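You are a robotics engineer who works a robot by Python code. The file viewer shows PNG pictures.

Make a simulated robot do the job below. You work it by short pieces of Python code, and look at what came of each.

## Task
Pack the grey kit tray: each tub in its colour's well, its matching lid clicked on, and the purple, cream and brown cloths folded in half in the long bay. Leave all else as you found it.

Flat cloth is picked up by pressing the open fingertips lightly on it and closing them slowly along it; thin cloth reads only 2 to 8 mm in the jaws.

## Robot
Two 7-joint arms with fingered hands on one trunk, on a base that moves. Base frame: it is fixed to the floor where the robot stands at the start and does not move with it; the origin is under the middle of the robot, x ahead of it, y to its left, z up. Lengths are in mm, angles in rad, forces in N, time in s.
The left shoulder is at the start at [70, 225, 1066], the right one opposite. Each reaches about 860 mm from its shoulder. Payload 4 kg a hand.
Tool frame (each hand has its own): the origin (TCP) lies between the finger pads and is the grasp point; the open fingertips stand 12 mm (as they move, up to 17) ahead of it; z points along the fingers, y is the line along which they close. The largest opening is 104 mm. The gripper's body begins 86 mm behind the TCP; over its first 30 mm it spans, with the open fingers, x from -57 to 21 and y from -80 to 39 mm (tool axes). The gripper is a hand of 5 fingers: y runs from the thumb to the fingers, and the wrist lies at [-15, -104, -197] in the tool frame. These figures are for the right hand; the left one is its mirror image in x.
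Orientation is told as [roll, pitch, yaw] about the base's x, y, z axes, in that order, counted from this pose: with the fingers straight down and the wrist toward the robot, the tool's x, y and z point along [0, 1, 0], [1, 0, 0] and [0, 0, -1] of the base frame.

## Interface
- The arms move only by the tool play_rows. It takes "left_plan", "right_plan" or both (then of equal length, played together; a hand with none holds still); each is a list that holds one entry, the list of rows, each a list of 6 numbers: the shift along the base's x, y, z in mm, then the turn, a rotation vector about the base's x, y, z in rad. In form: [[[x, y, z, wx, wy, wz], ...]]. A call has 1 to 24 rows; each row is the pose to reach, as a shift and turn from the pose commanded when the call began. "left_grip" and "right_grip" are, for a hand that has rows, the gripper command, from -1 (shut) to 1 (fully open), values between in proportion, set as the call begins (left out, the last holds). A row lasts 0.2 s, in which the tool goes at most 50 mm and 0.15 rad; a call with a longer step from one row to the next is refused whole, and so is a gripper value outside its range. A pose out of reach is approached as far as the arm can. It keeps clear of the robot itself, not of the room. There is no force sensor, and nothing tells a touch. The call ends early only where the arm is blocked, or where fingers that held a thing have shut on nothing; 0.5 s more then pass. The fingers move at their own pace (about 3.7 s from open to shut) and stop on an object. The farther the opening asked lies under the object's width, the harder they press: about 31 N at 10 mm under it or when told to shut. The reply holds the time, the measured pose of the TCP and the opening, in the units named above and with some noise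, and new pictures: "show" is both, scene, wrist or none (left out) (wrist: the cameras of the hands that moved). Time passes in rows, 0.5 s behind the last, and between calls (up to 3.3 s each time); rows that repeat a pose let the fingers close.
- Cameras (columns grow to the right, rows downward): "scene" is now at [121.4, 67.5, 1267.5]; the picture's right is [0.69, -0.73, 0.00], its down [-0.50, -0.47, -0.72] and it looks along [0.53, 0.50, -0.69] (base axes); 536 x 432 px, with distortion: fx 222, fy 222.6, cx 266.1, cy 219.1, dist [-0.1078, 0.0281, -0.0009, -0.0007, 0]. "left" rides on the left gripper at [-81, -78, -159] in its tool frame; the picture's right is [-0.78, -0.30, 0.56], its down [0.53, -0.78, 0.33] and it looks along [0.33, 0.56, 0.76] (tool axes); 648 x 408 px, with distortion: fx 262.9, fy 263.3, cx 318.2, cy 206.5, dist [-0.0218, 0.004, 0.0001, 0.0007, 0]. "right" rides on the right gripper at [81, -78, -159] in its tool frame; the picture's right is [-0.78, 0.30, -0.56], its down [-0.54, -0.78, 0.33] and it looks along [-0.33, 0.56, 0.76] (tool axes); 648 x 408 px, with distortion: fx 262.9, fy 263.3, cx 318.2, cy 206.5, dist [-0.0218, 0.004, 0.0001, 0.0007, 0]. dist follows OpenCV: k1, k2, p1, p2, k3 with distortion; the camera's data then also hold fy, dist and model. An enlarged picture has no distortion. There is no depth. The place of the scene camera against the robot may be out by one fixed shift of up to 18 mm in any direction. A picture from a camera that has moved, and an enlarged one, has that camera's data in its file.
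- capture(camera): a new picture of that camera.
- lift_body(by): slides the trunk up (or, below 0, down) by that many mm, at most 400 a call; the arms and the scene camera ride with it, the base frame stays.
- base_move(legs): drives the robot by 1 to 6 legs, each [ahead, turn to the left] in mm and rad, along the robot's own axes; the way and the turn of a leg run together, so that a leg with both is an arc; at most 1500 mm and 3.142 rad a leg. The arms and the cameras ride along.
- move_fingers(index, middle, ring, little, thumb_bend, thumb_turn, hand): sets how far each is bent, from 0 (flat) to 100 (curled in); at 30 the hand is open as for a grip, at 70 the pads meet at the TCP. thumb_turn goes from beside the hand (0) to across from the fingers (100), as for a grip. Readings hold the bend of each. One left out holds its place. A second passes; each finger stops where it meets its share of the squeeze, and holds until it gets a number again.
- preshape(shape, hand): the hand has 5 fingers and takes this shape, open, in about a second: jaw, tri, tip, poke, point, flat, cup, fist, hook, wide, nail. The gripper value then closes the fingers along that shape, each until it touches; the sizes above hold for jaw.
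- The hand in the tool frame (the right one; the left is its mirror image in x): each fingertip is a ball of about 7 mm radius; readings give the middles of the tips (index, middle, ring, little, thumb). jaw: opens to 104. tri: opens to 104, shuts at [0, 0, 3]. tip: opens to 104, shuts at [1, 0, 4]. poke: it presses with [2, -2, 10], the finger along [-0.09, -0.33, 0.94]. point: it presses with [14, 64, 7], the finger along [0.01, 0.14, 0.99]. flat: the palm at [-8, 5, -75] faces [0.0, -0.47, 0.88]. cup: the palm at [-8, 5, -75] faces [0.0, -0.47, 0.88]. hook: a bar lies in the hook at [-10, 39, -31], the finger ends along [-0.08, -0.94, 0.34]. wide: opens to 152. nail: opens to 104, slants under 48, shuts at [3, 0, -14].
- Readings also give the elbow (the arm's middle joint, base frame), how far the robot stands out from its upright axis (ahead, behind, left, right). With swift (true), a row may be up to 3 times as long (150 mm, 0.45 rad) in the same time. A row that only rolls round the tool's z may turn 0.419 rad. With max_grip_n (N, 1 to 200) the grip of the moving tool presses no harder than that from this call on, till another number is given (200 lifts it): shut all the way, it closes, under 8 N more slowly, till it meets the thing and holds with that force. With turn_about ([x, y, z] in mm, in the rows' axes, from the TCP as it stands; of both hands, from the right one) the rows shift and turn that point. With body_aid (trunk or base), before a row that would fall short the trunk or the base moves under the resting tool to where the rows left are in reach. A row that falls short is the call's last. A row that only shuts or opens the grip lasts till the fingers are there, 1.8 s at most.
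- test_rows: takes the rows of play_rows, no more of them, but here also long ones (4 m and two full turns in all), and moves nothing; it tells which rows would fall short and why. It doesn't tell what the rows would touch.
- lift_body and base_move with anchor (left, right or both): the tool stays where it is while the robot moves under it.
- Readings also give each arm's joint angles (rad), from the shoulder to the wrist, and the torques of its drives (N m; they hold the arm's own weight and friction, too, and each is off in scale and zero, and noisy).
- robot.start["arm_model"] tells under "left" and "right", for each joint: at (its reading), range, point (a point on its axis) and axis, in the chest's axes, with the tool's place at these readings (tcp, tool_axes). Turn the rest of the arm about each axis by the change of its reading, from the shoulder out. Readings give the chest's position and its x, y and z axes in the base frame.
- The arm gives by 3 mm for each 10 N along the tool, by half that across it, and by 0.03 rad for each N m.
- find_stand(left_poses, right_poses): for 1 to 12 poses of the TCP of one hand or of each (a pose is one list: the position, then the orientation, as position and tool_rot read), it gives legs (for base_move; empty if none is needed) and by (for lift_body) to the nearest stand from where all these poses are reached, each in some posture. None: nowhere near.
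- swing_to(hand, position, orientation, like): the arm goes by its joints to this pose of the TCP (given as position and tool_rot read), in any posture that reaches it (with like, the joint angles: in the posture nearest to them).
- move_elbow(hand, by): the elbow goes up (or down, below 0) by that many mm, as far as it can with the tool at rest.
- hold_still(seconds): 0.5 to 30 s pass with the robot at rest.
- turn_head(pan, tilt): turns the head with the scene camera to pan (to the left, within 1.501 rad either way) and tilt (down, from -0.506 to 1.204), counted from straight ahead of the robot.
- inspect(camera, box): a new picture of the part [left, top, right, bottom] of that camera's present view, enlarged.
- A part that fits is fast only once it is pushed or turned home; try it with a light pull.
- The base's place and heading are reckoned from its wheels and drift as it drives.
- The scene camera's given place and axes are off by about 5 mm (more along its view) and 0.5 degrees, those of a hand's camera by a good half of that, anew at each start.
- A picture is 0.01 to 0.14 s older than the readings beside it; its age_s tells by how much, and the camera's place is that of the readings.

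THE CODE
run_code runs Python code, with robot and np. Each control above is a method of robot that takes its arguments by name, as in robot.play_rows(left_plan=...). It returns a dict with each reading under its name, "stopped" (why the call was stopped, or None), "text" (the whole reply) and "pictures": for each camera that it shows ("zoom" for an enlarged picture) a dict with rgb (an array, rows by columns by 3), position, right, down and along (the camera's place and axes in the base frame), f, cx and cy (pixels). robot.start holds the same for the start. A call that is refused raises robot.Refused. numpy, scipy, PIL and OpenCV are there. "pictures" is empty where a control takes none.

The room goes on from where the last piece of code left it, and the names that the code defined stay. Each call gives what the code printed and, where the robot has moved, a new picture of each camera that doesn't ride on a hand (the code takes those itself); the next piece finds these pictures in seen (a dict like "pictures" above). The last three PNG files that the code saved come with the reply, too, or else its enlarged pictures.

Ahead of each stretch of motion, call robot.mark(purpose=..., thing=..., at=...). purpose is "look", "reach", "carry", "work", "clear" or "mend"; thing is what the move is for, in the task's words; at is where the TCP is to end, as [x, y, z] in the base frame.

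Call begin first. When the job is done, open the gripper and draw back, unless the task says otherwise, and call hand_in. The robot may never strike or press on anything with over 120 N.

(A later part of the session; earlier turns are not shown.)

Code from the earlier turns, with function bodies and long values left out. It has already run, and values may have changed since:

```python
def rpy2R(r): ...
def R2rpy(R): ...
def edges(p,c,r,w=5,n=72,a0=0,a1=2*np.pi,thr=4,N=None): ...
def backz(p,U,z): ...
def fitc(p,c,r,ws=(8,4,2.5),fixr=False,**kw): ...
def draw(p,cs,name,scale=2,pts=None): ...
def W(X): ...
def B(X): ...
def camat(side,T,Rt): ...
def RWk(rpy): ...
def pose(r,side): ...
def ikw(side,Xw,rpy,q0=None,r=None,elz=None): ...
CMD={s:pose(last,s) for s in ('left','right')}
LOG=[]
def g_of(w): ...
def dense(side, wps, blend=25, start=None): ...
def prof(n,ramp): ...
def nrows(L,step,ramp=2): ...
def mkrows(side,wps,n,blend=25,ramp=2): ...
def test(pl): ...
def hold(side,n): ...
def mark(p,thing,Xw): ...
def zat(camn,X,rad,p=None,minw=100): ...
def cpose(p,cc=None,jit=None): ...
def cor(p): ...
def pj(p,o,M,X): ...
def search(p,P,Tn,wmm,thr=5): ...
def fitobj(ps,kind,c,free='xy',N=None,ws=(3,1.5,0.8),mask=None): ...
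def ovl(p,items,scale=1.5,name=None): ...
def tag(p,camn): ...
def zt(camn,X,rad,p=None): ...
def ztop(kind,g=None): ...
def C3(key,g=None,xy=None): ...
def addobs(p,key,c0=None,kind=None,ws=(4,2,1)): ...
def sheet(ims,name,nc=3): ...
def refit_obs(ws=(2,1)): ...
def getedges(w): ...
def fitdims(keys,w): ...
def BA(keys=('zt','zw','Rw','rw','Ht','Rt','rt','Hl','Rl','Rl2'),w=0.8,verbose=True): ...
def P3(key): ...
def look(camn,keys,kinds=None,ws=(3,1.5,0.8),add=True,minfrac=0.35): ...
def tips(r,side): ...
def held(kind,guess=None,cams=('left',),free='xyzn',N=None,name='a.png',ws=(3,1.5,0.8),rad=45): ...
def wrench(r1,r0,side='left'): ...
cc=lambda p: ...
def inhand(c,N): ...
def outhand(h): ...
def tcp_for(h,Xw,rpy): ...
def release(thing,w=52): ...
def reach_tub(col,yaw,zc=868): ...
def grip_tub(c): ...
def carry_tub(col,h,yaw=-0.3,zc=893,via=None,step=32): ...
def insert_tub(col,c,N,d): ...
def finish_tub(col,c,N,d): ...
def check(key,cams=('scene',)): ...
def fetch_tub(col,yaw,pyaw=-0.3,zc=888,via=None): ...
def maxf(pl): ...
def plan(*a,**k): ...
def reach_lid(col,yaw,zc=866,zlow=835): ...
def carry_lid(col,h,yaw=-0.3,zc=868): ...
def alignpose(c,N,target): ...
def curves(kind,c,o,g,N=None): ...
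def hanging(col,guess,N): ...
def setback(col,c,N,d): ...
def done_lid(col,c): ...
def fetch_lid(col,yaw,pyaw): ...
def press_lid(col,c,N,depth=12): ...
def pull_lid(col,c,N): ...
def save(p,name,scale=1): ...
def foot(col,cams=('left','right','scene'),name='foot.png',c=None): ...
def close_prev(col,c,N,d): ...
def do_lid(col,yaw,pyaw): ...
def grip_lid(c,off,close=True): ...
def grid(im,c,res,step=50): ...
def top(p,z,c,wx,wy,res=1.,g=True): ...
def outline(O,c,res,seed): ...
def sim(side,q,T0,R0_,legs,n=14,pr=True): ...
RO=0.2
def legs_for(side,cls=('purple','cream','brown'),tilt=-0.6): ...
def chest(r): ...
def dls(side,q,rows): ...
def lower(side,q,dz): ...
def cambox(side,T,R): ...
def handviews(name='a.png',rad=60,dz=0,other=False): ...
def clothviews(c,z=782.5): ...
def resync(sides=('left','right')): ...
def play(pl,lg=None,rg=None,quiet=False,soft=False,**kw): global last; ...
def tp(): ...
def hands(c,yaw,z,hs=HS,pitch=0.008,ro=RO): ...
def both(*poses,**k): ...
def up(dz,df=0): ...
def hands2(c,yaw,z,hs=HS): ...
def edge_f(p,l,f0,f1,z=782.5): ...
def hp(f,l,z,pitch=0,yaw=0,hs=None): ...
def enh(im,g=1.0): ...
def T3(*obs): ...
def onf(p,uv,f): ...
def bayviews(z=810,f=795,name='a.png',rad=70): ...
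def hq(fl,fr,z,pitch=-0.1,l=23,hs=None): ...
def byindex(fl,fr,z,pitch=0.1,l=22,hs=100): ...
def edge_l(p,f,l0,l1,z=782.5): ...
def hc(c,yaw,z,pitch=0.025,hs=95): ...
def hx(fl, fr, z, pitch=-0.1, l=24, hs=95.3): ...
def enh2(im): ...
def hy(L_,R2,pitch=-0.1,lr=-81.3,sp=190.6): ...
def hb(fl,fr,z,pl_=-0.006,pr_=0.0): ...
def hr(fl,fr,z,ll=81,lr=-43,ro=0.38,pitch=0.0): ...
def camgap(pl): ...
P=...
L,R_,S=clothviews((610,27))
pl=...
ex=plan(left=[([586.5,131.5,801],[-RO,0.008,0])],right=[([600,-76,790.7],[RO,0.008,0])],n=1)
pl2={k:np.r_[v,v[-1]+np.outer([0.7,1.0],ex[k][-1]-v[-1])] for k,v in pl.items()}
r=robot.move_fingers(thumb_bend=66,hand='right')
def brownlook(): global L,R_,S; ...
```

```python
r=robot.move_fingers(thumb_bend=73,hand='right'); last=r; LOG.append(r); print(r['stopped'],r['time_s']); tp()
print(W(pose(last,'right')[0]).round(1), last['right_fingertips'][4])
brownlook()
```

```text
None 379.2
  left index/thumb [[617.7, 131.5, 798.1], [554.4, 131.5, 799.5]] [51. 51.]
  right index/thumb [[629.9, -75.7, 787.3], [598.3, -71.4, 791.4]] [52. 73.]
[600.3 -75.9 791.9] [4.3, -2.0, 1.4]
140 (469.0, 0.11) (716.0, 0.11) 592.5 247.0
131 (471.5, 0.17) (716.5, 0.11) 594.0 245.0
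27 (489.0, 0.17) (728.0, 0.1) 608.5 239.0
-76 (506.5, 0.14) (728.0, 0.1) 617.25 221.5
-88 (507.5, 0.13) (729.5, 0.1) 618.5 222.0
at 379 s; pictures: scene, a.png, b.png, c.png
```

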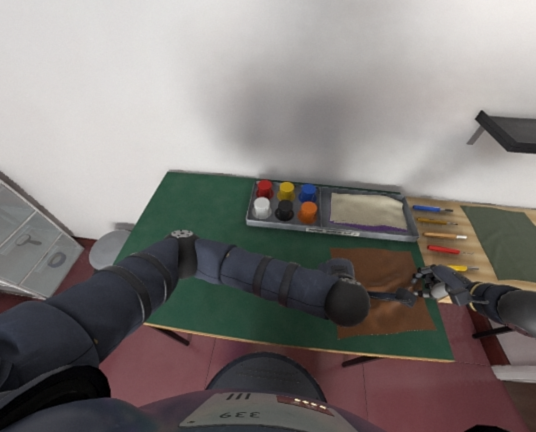

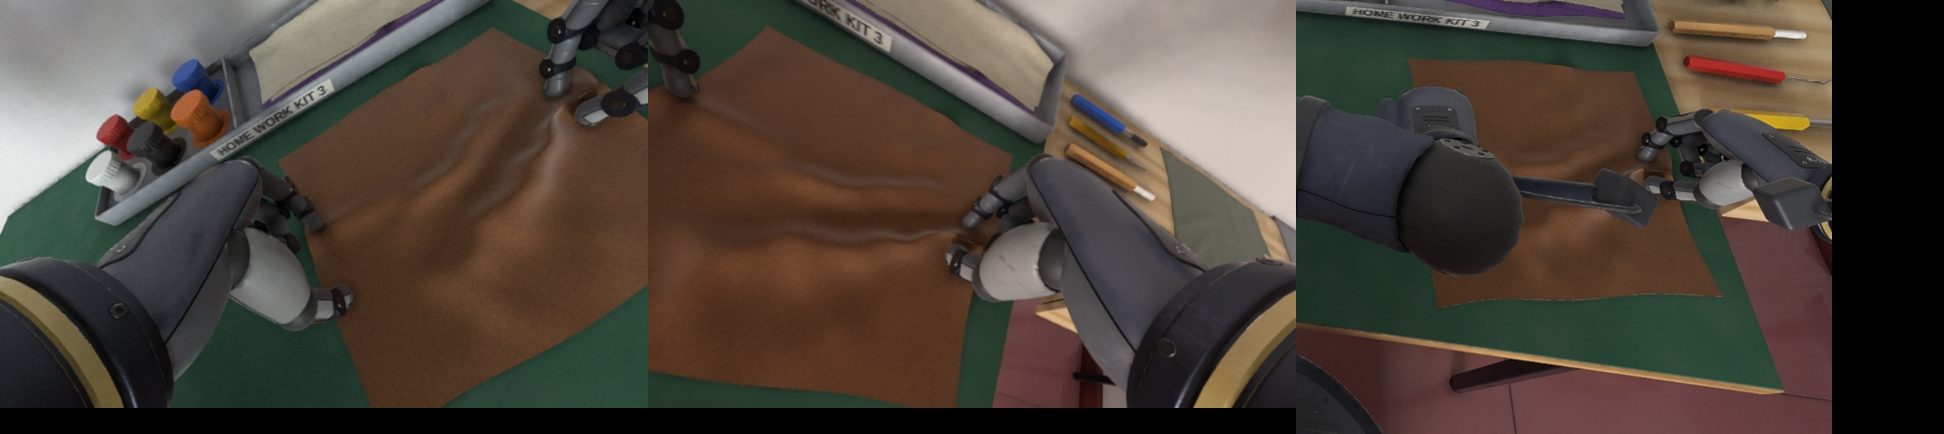

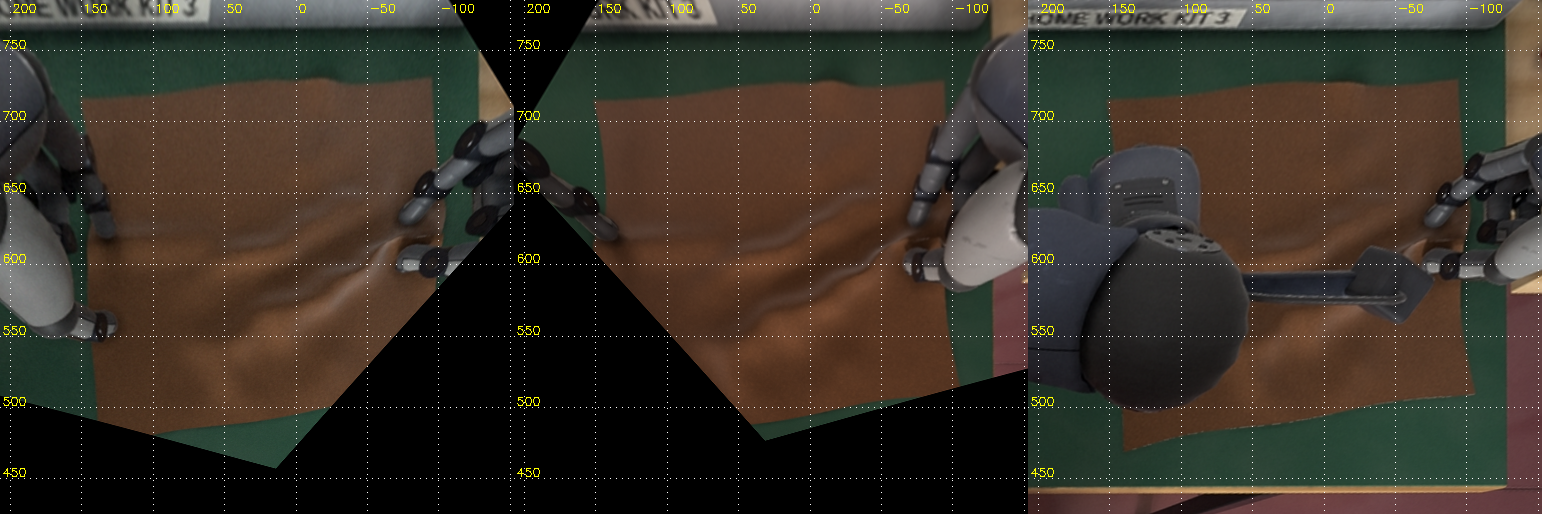

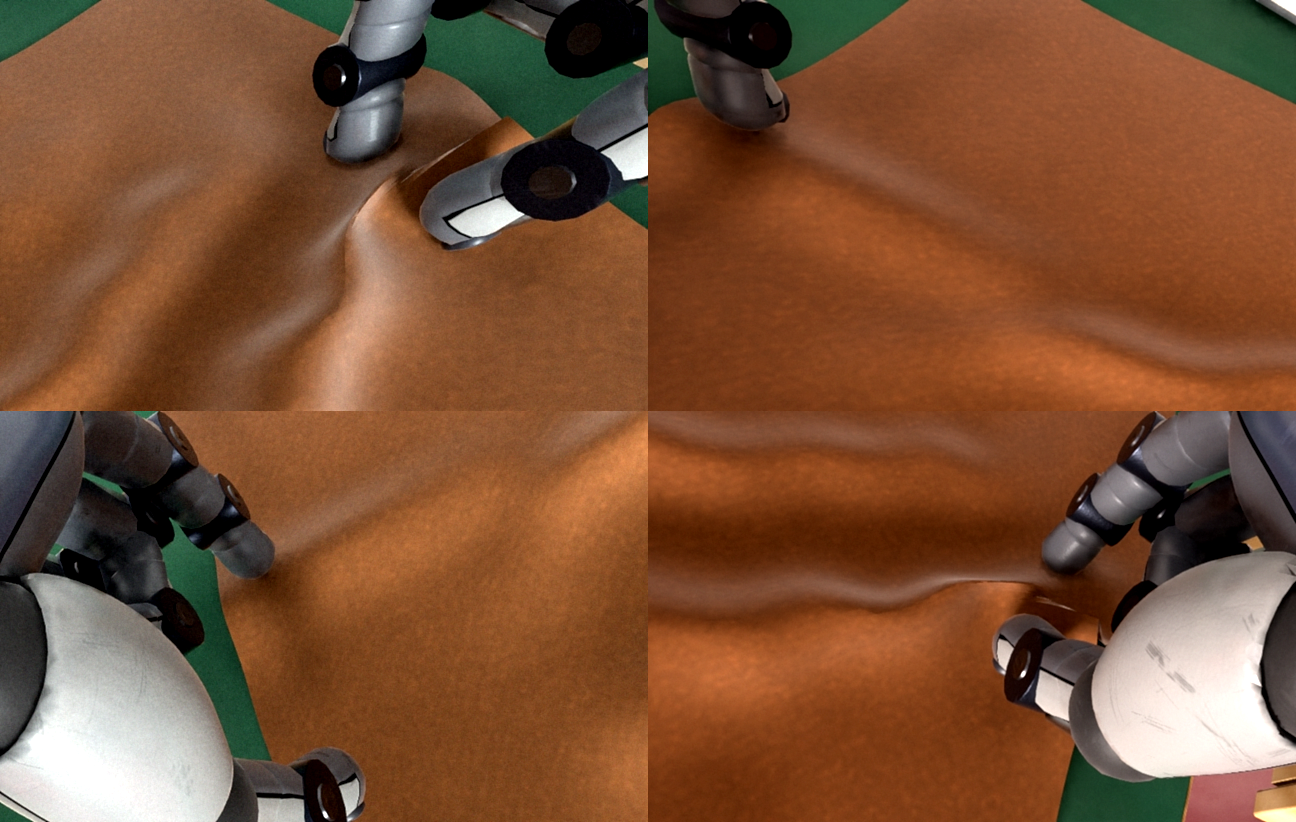

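```python
P=[zt('left',B([612,-85,790]),30),zt('right',B([612,-78,790]),30),zt('scene',B([612,-85,790]),30)]
sheet([np.clip((p['rgb']-10.)*2.0,0,255).astype(np.uint8) for p in P],'a.png',2)
ims=[top(p,zz,(612,-75),90,90,0.18) for zz in (782.5,796) for p in P]
sheet([np.clip((i-10.)*1.8,0,255).astype(np.uint8) for i in ims],'b.png',3)
```

```text
at 379 s; pictures: a.png, b.png
```

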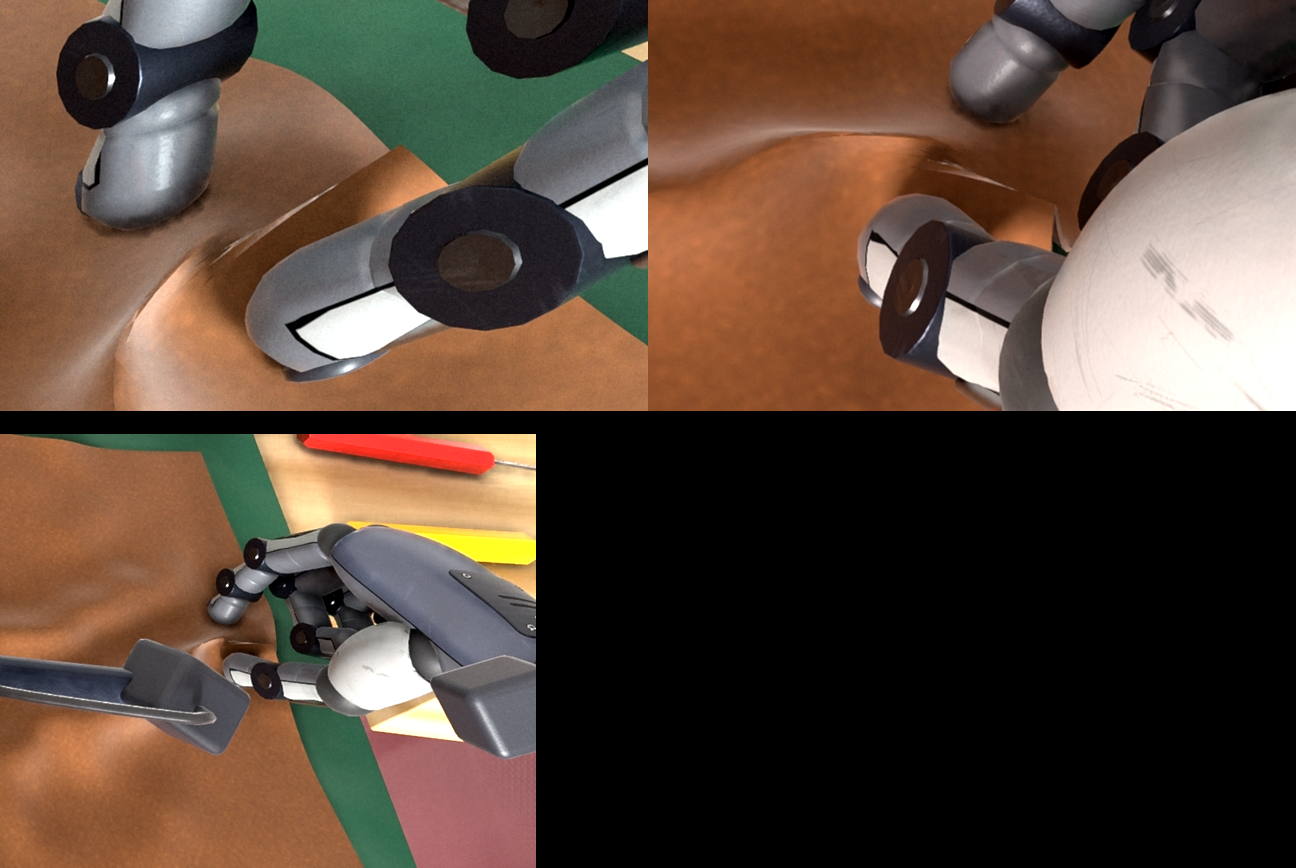

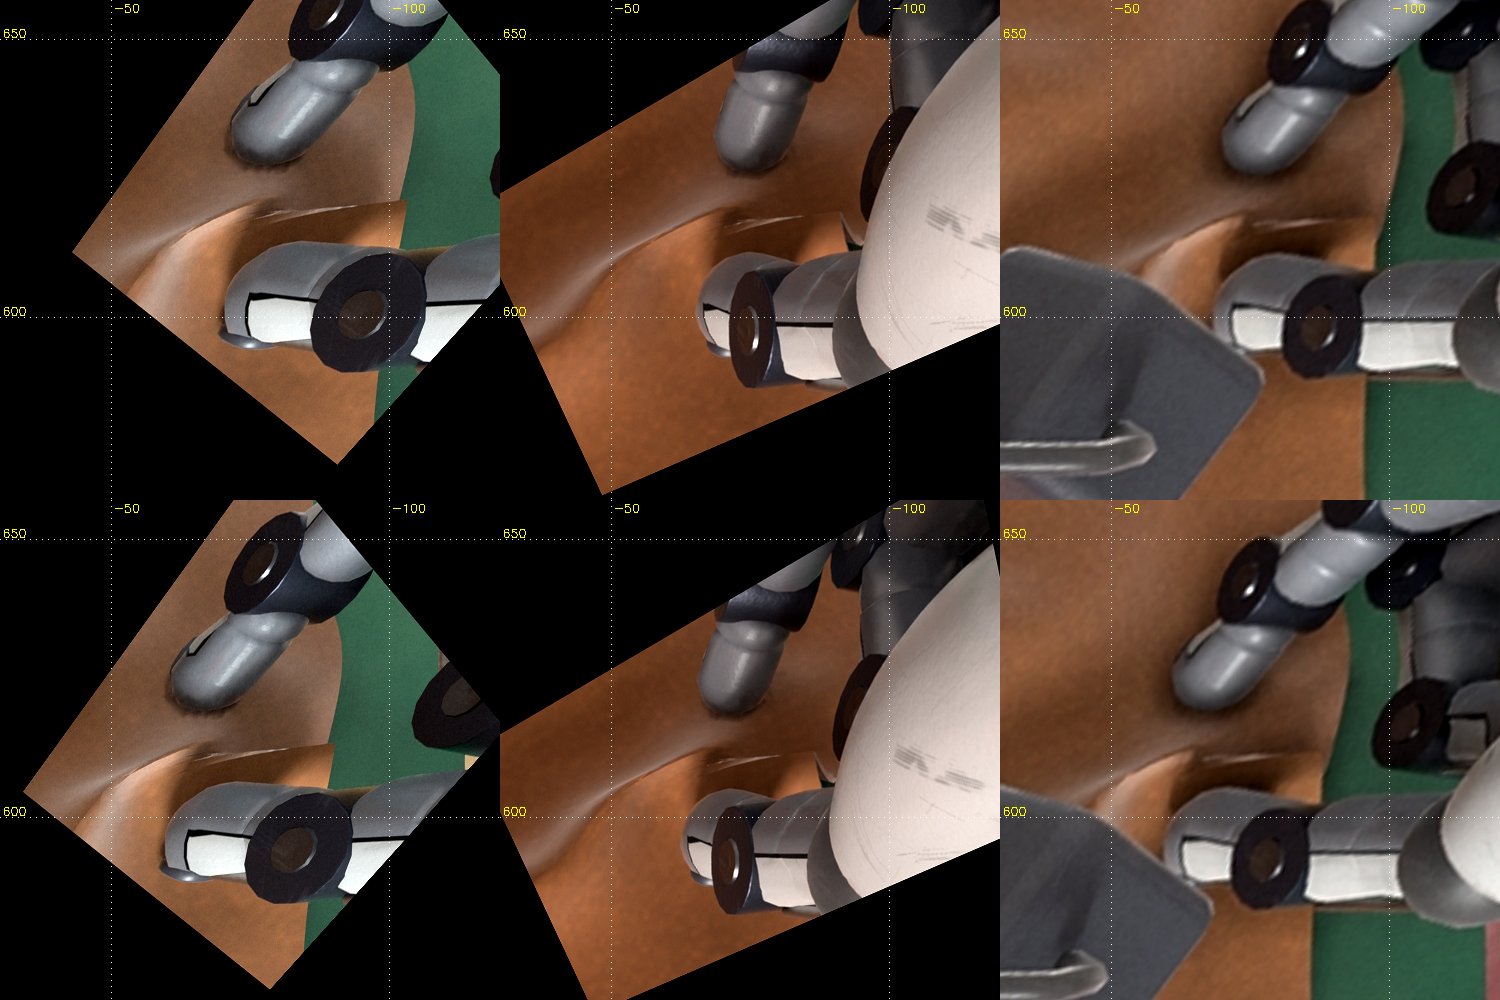

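```python
mark('reach','brown cloth',[584,127,791])
r=play(plan(left=[([584,127,797],None),([584,127,791.0],None)],n=4),soft=True); tp()
mark('work','brown cloth',[584,127,792])
r=robot.move_fingers(thumb_bend=73,hand='left'); last=r; LOG.append(r); print(r['stopped'],r['time_s']); tp()
brownlook()
```

```text
left at [584.4 127.1 792.6] err [0.4 0.1 1.6] [ 0.001 -0.003  0.002] w 47.5 elbow [549. 482. 949.] t 380.2
  left index/thumb [[615.5, 126.9, 789.2], [552.2, 126.9, 790.5]] [51. 51.]
  right index/thumb [[629.8, -75.8, 787.4], [598.2, -71.5, 791.5]] [52. 73.]
None 381.5
  left index/thumb [[612.4, 125.7, 788.8], [582.3, 122.9, 793.1]] [52. 74.]
  right index/thumb [[629.6, -75.8, 787.4], [598.0, -71.5, 791.5]] [52. 73.]
140 (491.5, 0.09) (716.5, 0.1) 604.0 225.0
131 (488.5, 0.1) (716.5, 0.1) 602.5 228.0
27 (502.5, 0.15) (728.5, 0.1) 615.5 226.0
-76 (505.5, 0.13) (728.0, 0.1) 616.75 222.5
-88 (505.5, 0.13) (729.5, 0.1) 617.5 224.0
at 382 s; pictures: scene, a.png, b.png, c.png
```

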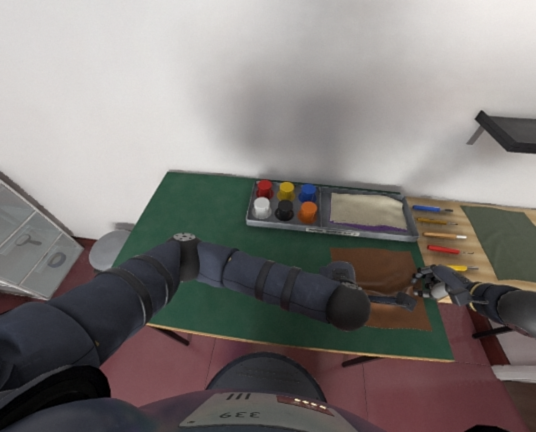

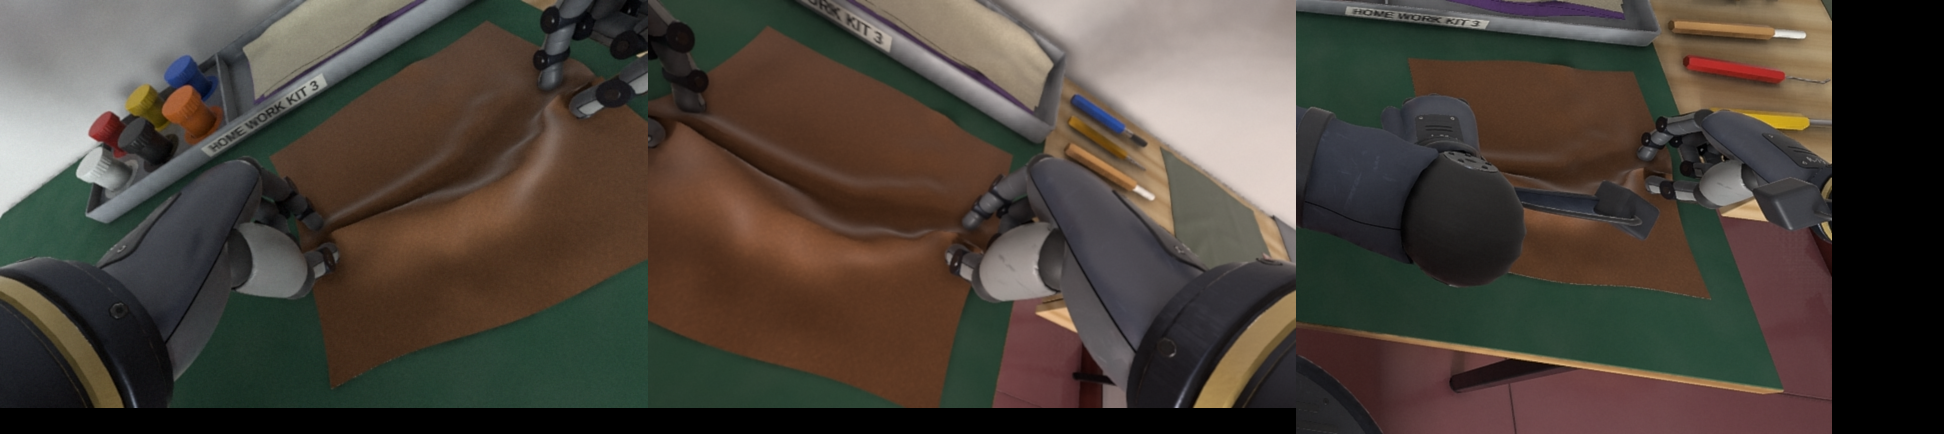

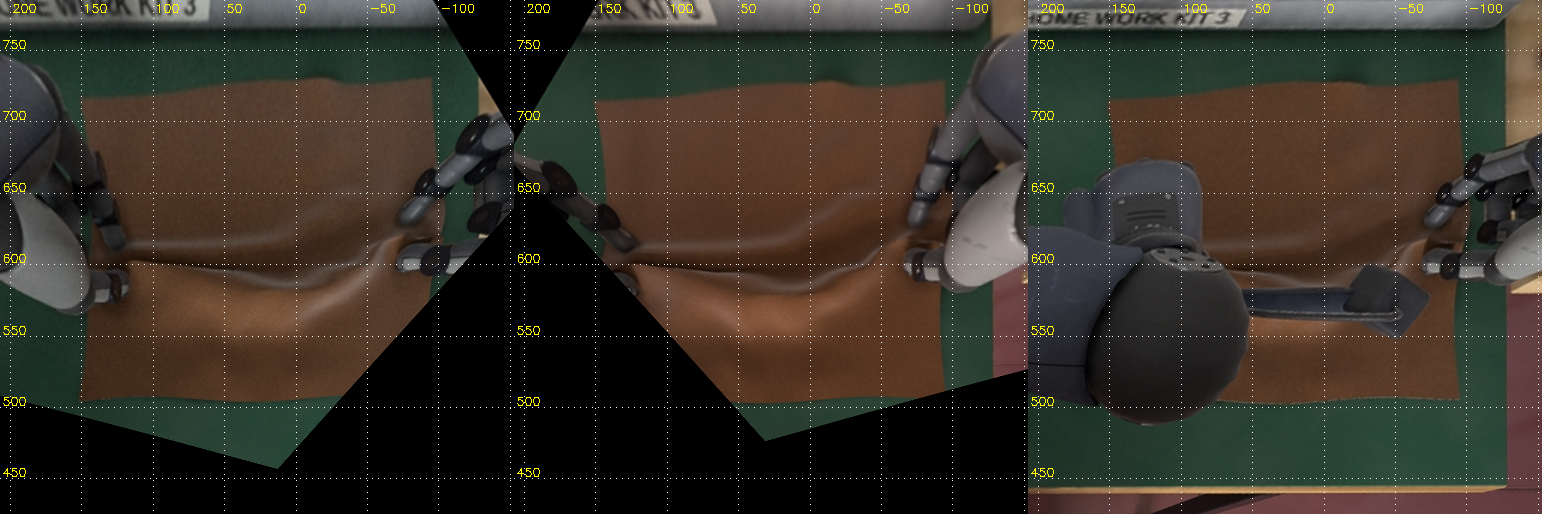

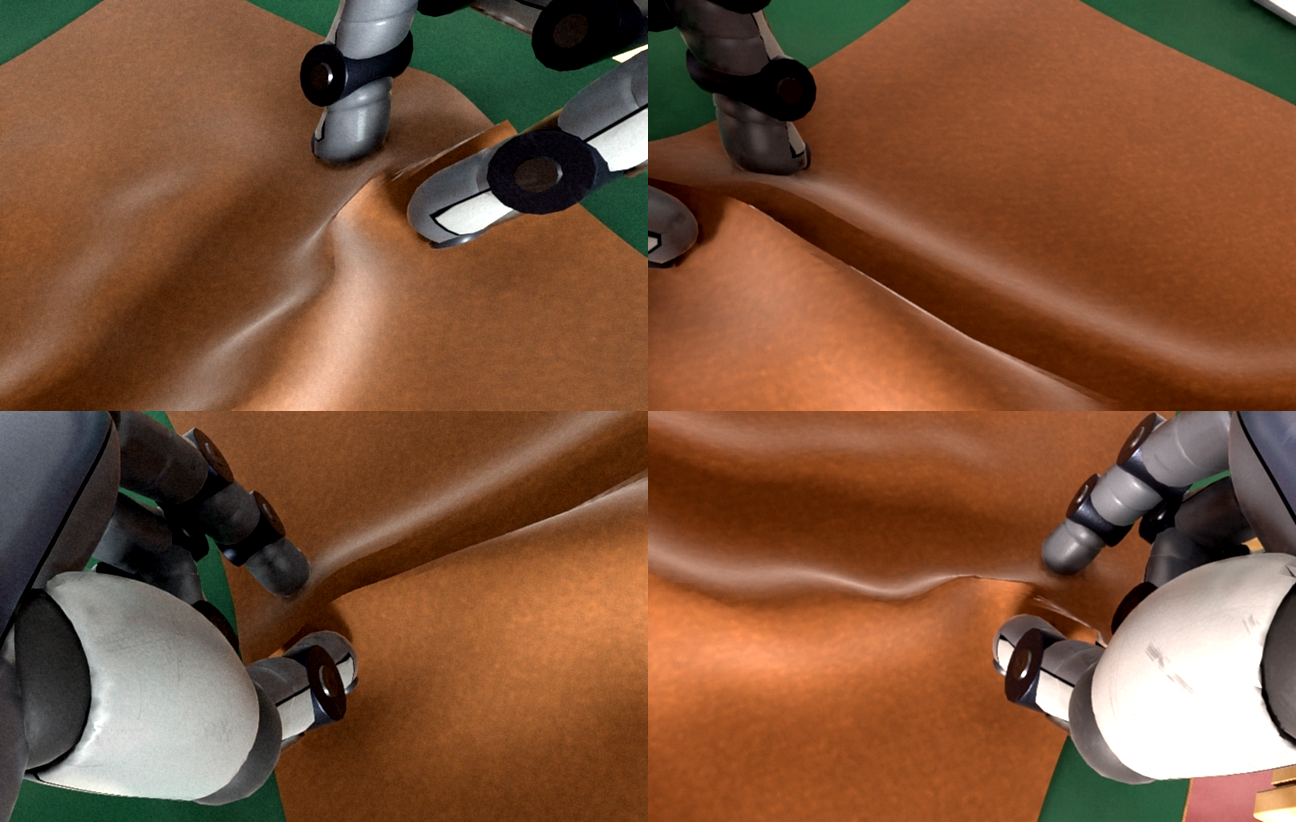

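```python
P=[zt('left',B([598,135,790]),32),zt('right',B([598,130,790]),32)]
sheet([np.clip((p['rgb']-10.)*2.2,0,255).astype(np.uint8) for p in P],'a.png',2)
ims=[top(p,zz,(598,125),90,90,0.18) for zz in (782.5,790,797) for p in P]
sheet([np.clip((i-10.)*2.0,0,255).astype(np.uint8) for i in ims],'b.png',2)
for l_ in (145,135,125): print(l_,edge_f(L,l_,480,530),edge_f(R_,l_,690,740))
```

```text
145 (492.0, 0.59) (715.5, 0.09)
135 (489.5, 0.59) (715.5, 0.09)
125 (488.0, 0.58) (716.5, 0.09)
at 382 s; pictures: a.png, b.png
```

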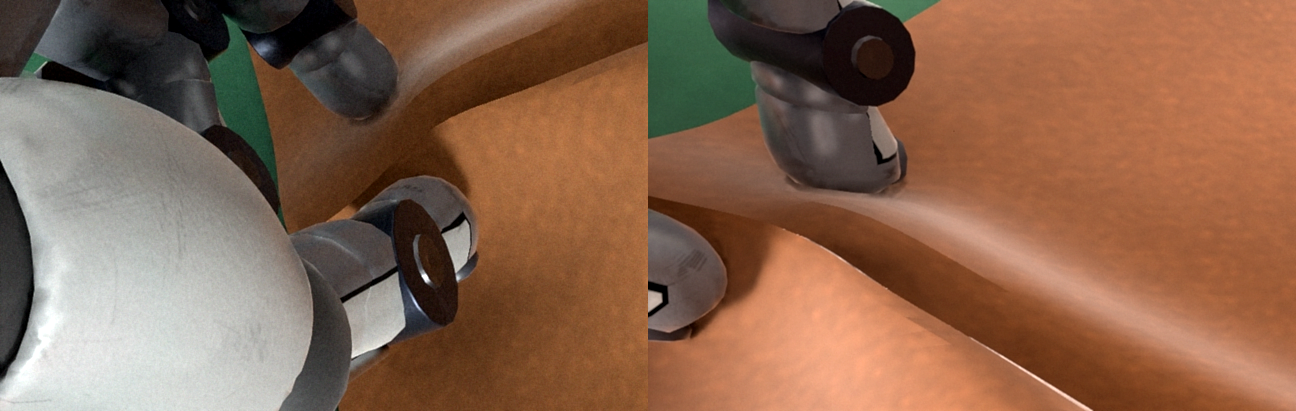

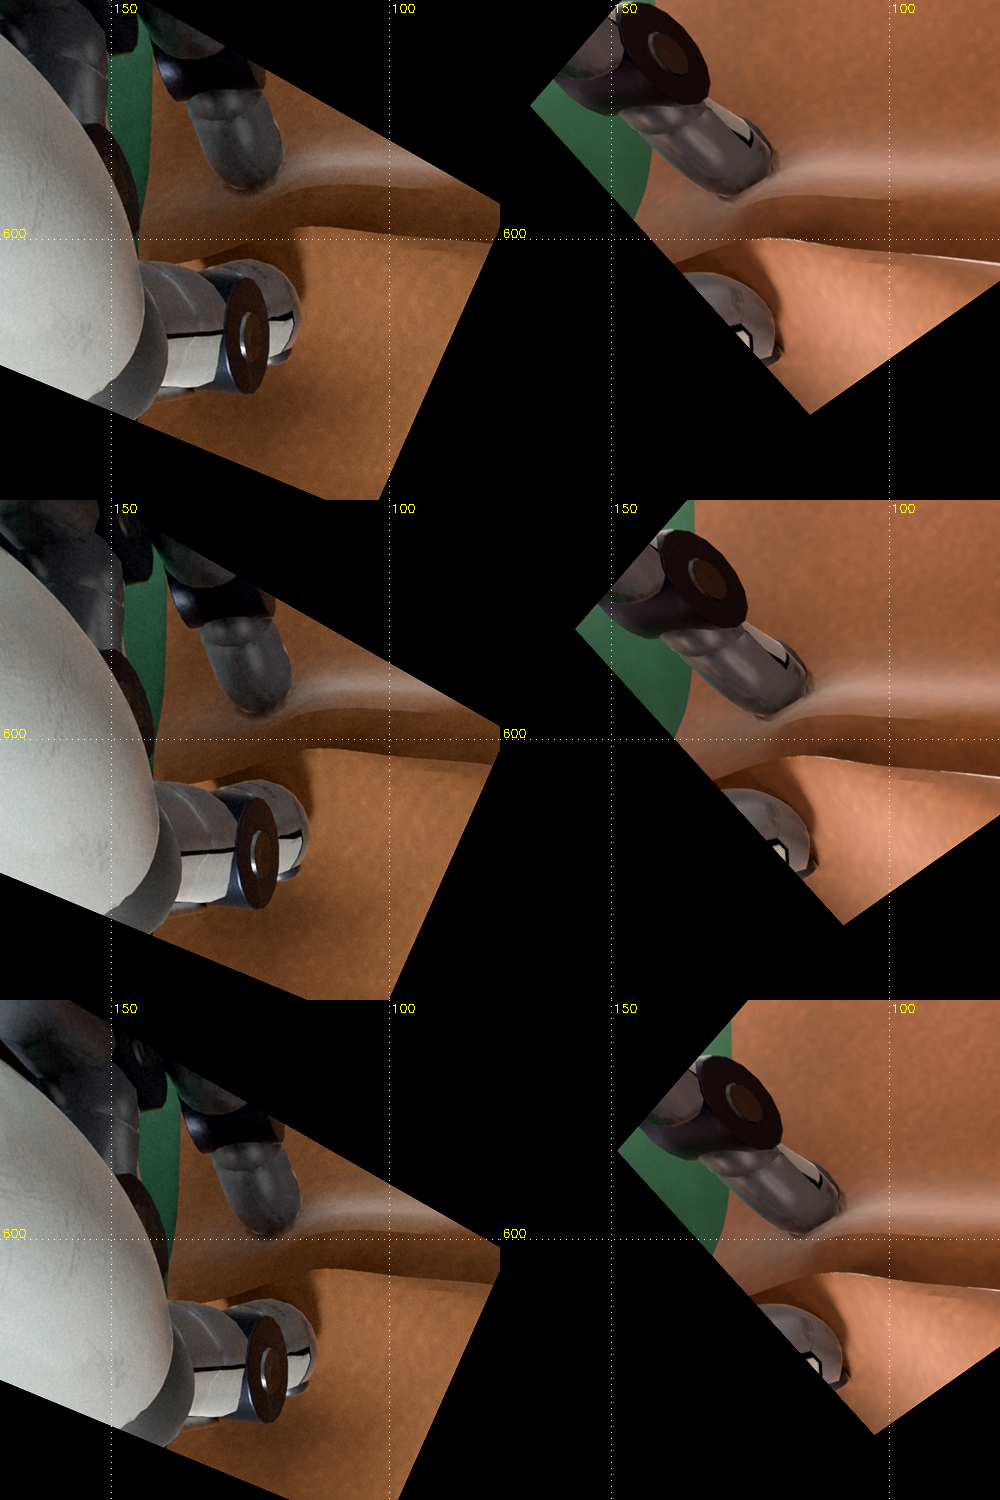

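```python
mark('reach','brown cloth',[602,25,793.6])
def hb2(fl,fr,zl,zr,ll=123,lr=-74,p=0.01): return {'left':([fl,ll,zl],[-RO,p,0]),'right':([fr,lr,zr],[RO,p,0])}
a=both(hb2(584,600,794.5,794,127,-76),n=1); b=both(hb2(593,613,794.2,793.6),n=1)
pl={k:np.r_[a[k],a[k]+np.outer([0.4,0.8,1.0],b[k][0]-a[k][0])] for k in a}
r=play(pl,lg=20,rg=20,soft=True); tp()
P=[zt('left',B([612,-74,790]),35),zt('right',B([595,123,790]),35),zt('left',B([595,123,790]),35),zt('right',B([612,-70,790]),35)]
sheet([np.clip((p['rgb']-20.)*2.2,0,255).astype(np.uint8) for p in P],'c.png',2)
```

```text
left at [592.5 123.1 794.5] err [-0.5  0.1  0.3] [ 0.001 -0.001  0.002] w 19.1 elbow [552. 480. 954.] t 382.8
right at [612.9 -74.8 793.6] err [-0.1 -0.8  0. ] [-0.001 -0.001 -0.001] w 15.8 elbow [ 283. -271. 1142.] t 382.8
  left index/thumb [[610.4, 123.2, 790.4], [575.1, 122.3, 791.9]] [61. 63.]
  right index/thumb [[630.2, -74.2, 789.9], [600.7, -74.1, 792.2]] [62. 65.]
at 383 s; pictures: scene, c.png
```

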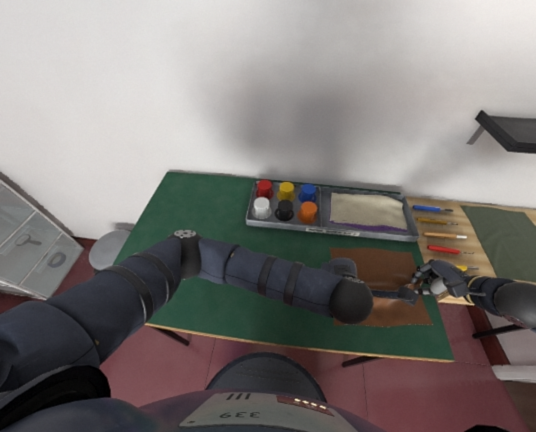

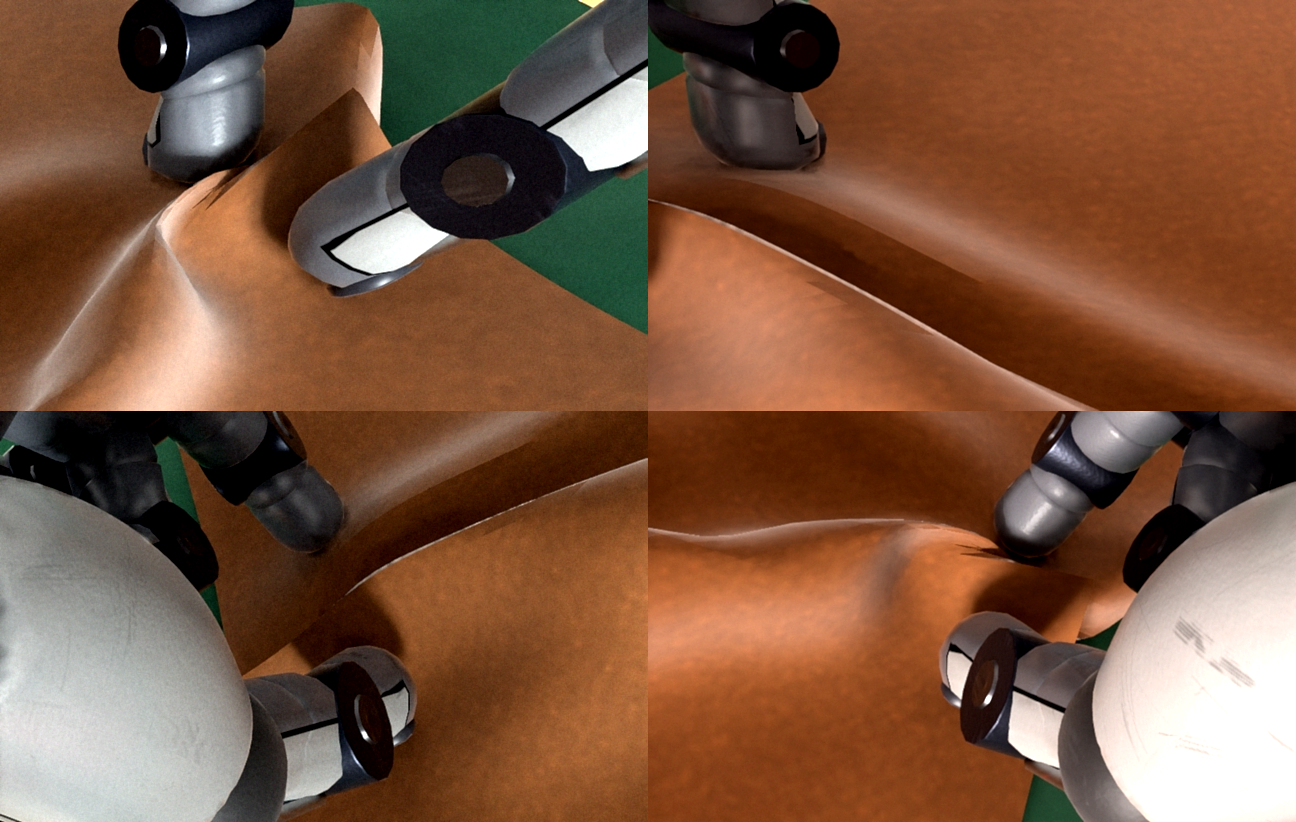

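```python
pl=both(hb2(594,617,793.9,793.3),n=1); pl={k:np.tile(v[-1],(5,1)) for k,v in pl.items()}
r=play(pl,lg=0,rg=0,max_grip_n=12,soft=True); tp()
P=[zt('left',B([615,-74,790]),35),zt('right',B([595,123,790]),35),zt('left',B([595,123,790]),35),zt('right',B([615,-70,790]),35)]
sheet([np.clip((p['rgb']-20.)*2.2,0,255).astype(np.uint8) for p in P],'c.png',2)
```

```text
left at [593.8 123.  794.6] err [-0.2 -0.   0.7] [ 0.001 -0.001  0.002] w 0.0 elbow [552. 480. 954.] t 384.2
right at [616.9 -74.4 793.6] err [-0.1 -0.4  0.3] [-0.001 -0.001 -0.003] w 0.0 elbow [ 287. -272. 1141.] t 384.2
  left index/thumb [[598.6, 121.3, 791.3], [588.0, 122.1, 790.7]] [68. 70.]
  right index/thumb [[622.2, -73.0, 790.0], [608.2, -73.3, 790.3]] [67. 70.]
at 385 s; pictures: scene, c.png
```

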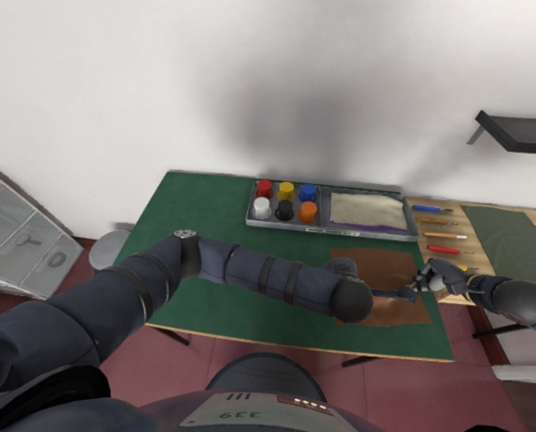

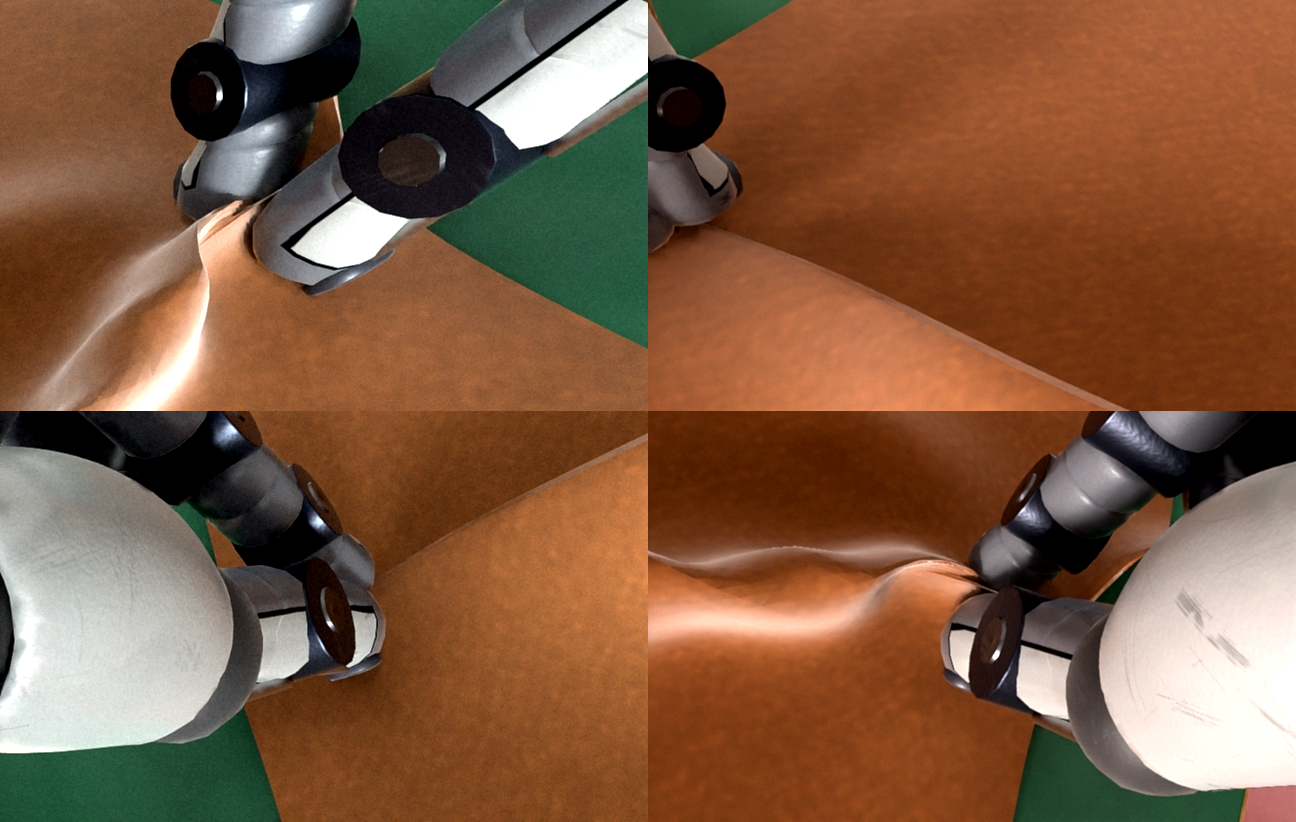

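```python
brownlook()
print(last['left_fingertips'],last['right_fingertips'])
```

```text
140 (499.5, 0.16) (714.0, 0.11) 606.75 214.5
131 (501.5, 0.14) (715.0, 0.11) 608.25 213.5
27 (507.5, 0.15) (727.5, 0.1) 617.5 220.0
-76 (523.0, 0.14) (725.0, 0.1) 624.0 202.0
-88 (524.0, 0.13) (726.0, 0.1) 625.0 202.0
[[-1.0, 4.8, 3.5], [8.9, -4.3, -46.5], [24.4, -7.1, -55.0], [35.5, -7.6, -61.2], [-0.1, -5.8, 4.1]] [[0.7, 5.3, 3.8], [-9.4, -3.7, -50.1], [-24.2, -7.0, -58.4], [-36.0, -7.6, -65.2], [0.4, -8.7, 3.5]]
at 389 s; pictures: a.png, b.png, c.png
```

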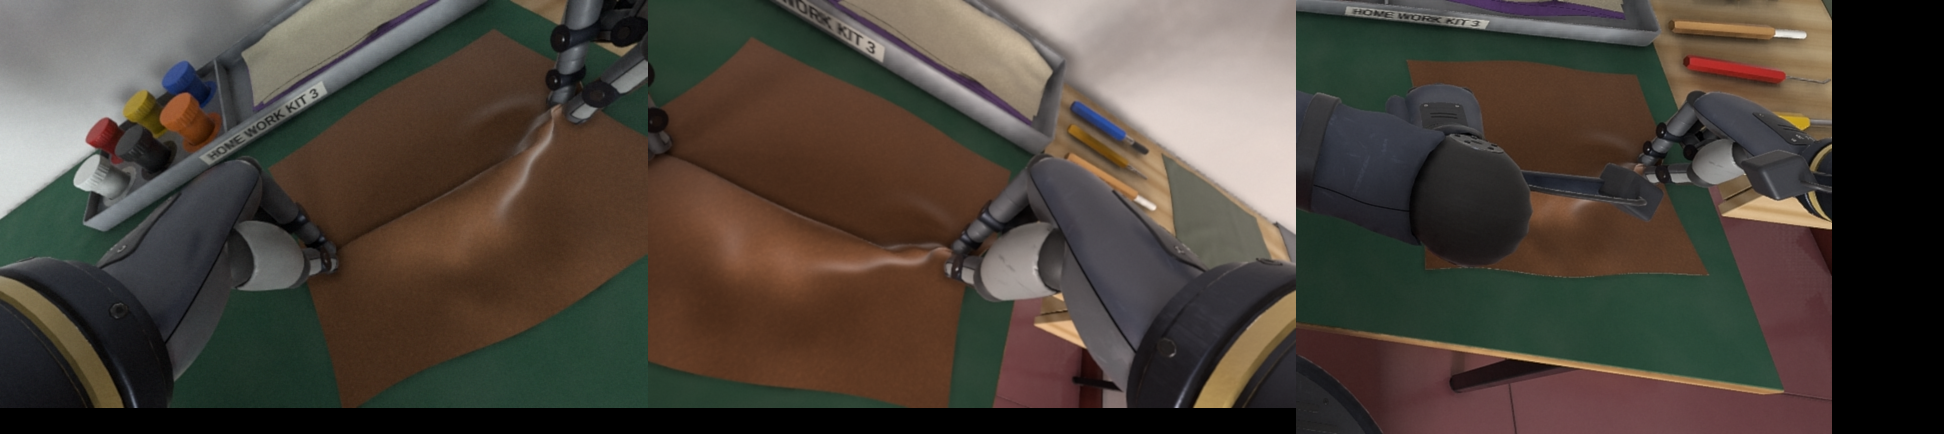

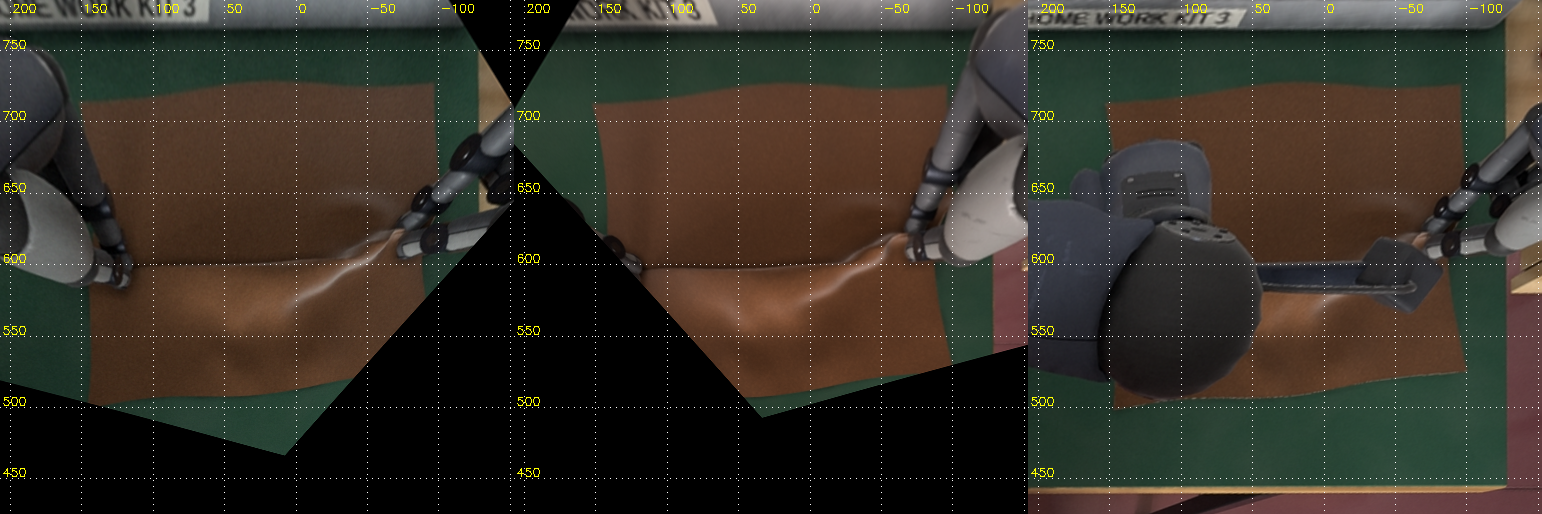

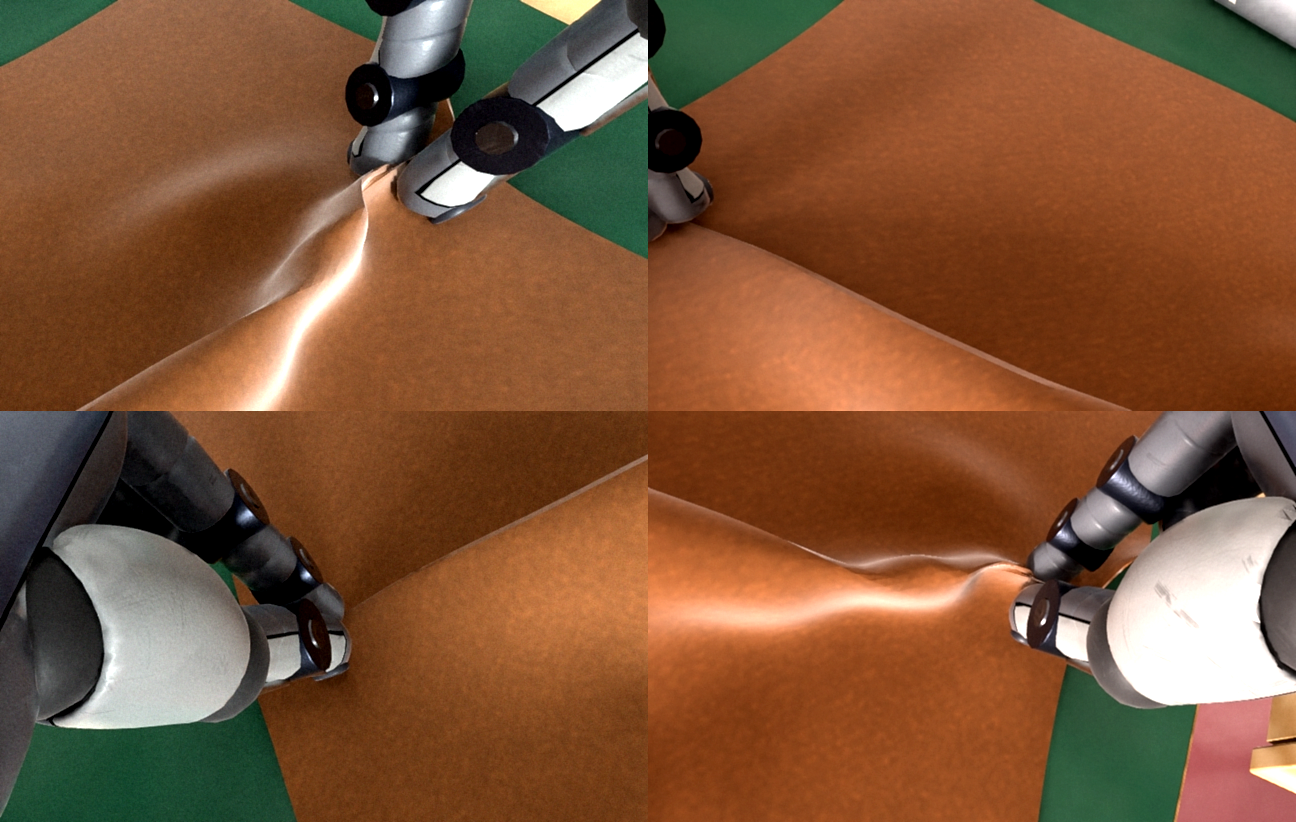

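```python
wpL=[([594,123,806],None),([540,124,808],[-RO,0,0]),([530,124,796],[-RO,0,0])]
pl=plan(left=wpL,step=18,blend=8,ramp=2); print(len(pl['left']))
sim('left',last['left_joint angles'],*CMD['left'],[(str(i),[w]) for i,w in enumerate(wpL+[([498,114,791.5],None)])])
plt_=plan(left=wpL+[([498,114,791.5],None)],step=18,blend=8,ramp=2); test(plt_)
print(camgap({'left':plt_['left'],'right':0*plt_['left']}))
```

```text
7
l 0              [ 0.95 -0.04 -1.59  1.85  0.3  -1.7   1.8 ] elbow [555. 478. 958.] minz 954.0 err 0.2 tight []
l 1              [ 0.9  -0.08 -1.66  1.95  0.24 -1.83  1.88] elbow [543. 464. 945.] minz 945.0 err 0.2 tight []
l 2              [ 0.87 -0.08 -1.7   1.94  0.21 -1.83  1.91] elbow [538. 464. 939.] minz 939.0 err 0.1 tight []
l 3              [ 0.83 -0.14 -1.75  1.94  0.18 -1.88  1.95] elbow [526. 444. 930.] minz 930.0 err 0.1 tight []
left hand would fall short: row 8, 9 (row 8: the arm would meet the robot's body; short by 5.0 mm and 0.0 rad; the last pose is in reach with the trunk moved by 50.0 mm; with body_aid the robot looks for a place from which the rows are in reach)
left fingertips at the last pose, as now bent (base frame): [[426.0, 288.0, 788.0], [412.0, 308.0, 848.0], [404.0, 323.0, 850.0], [397.0, 334.0, 853.0], [416.0, 288.0, 787.0]]
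[34. 34. 34. 35. 35. 34. 30. 26. 25.]
at 391 s; pictures: scene
```

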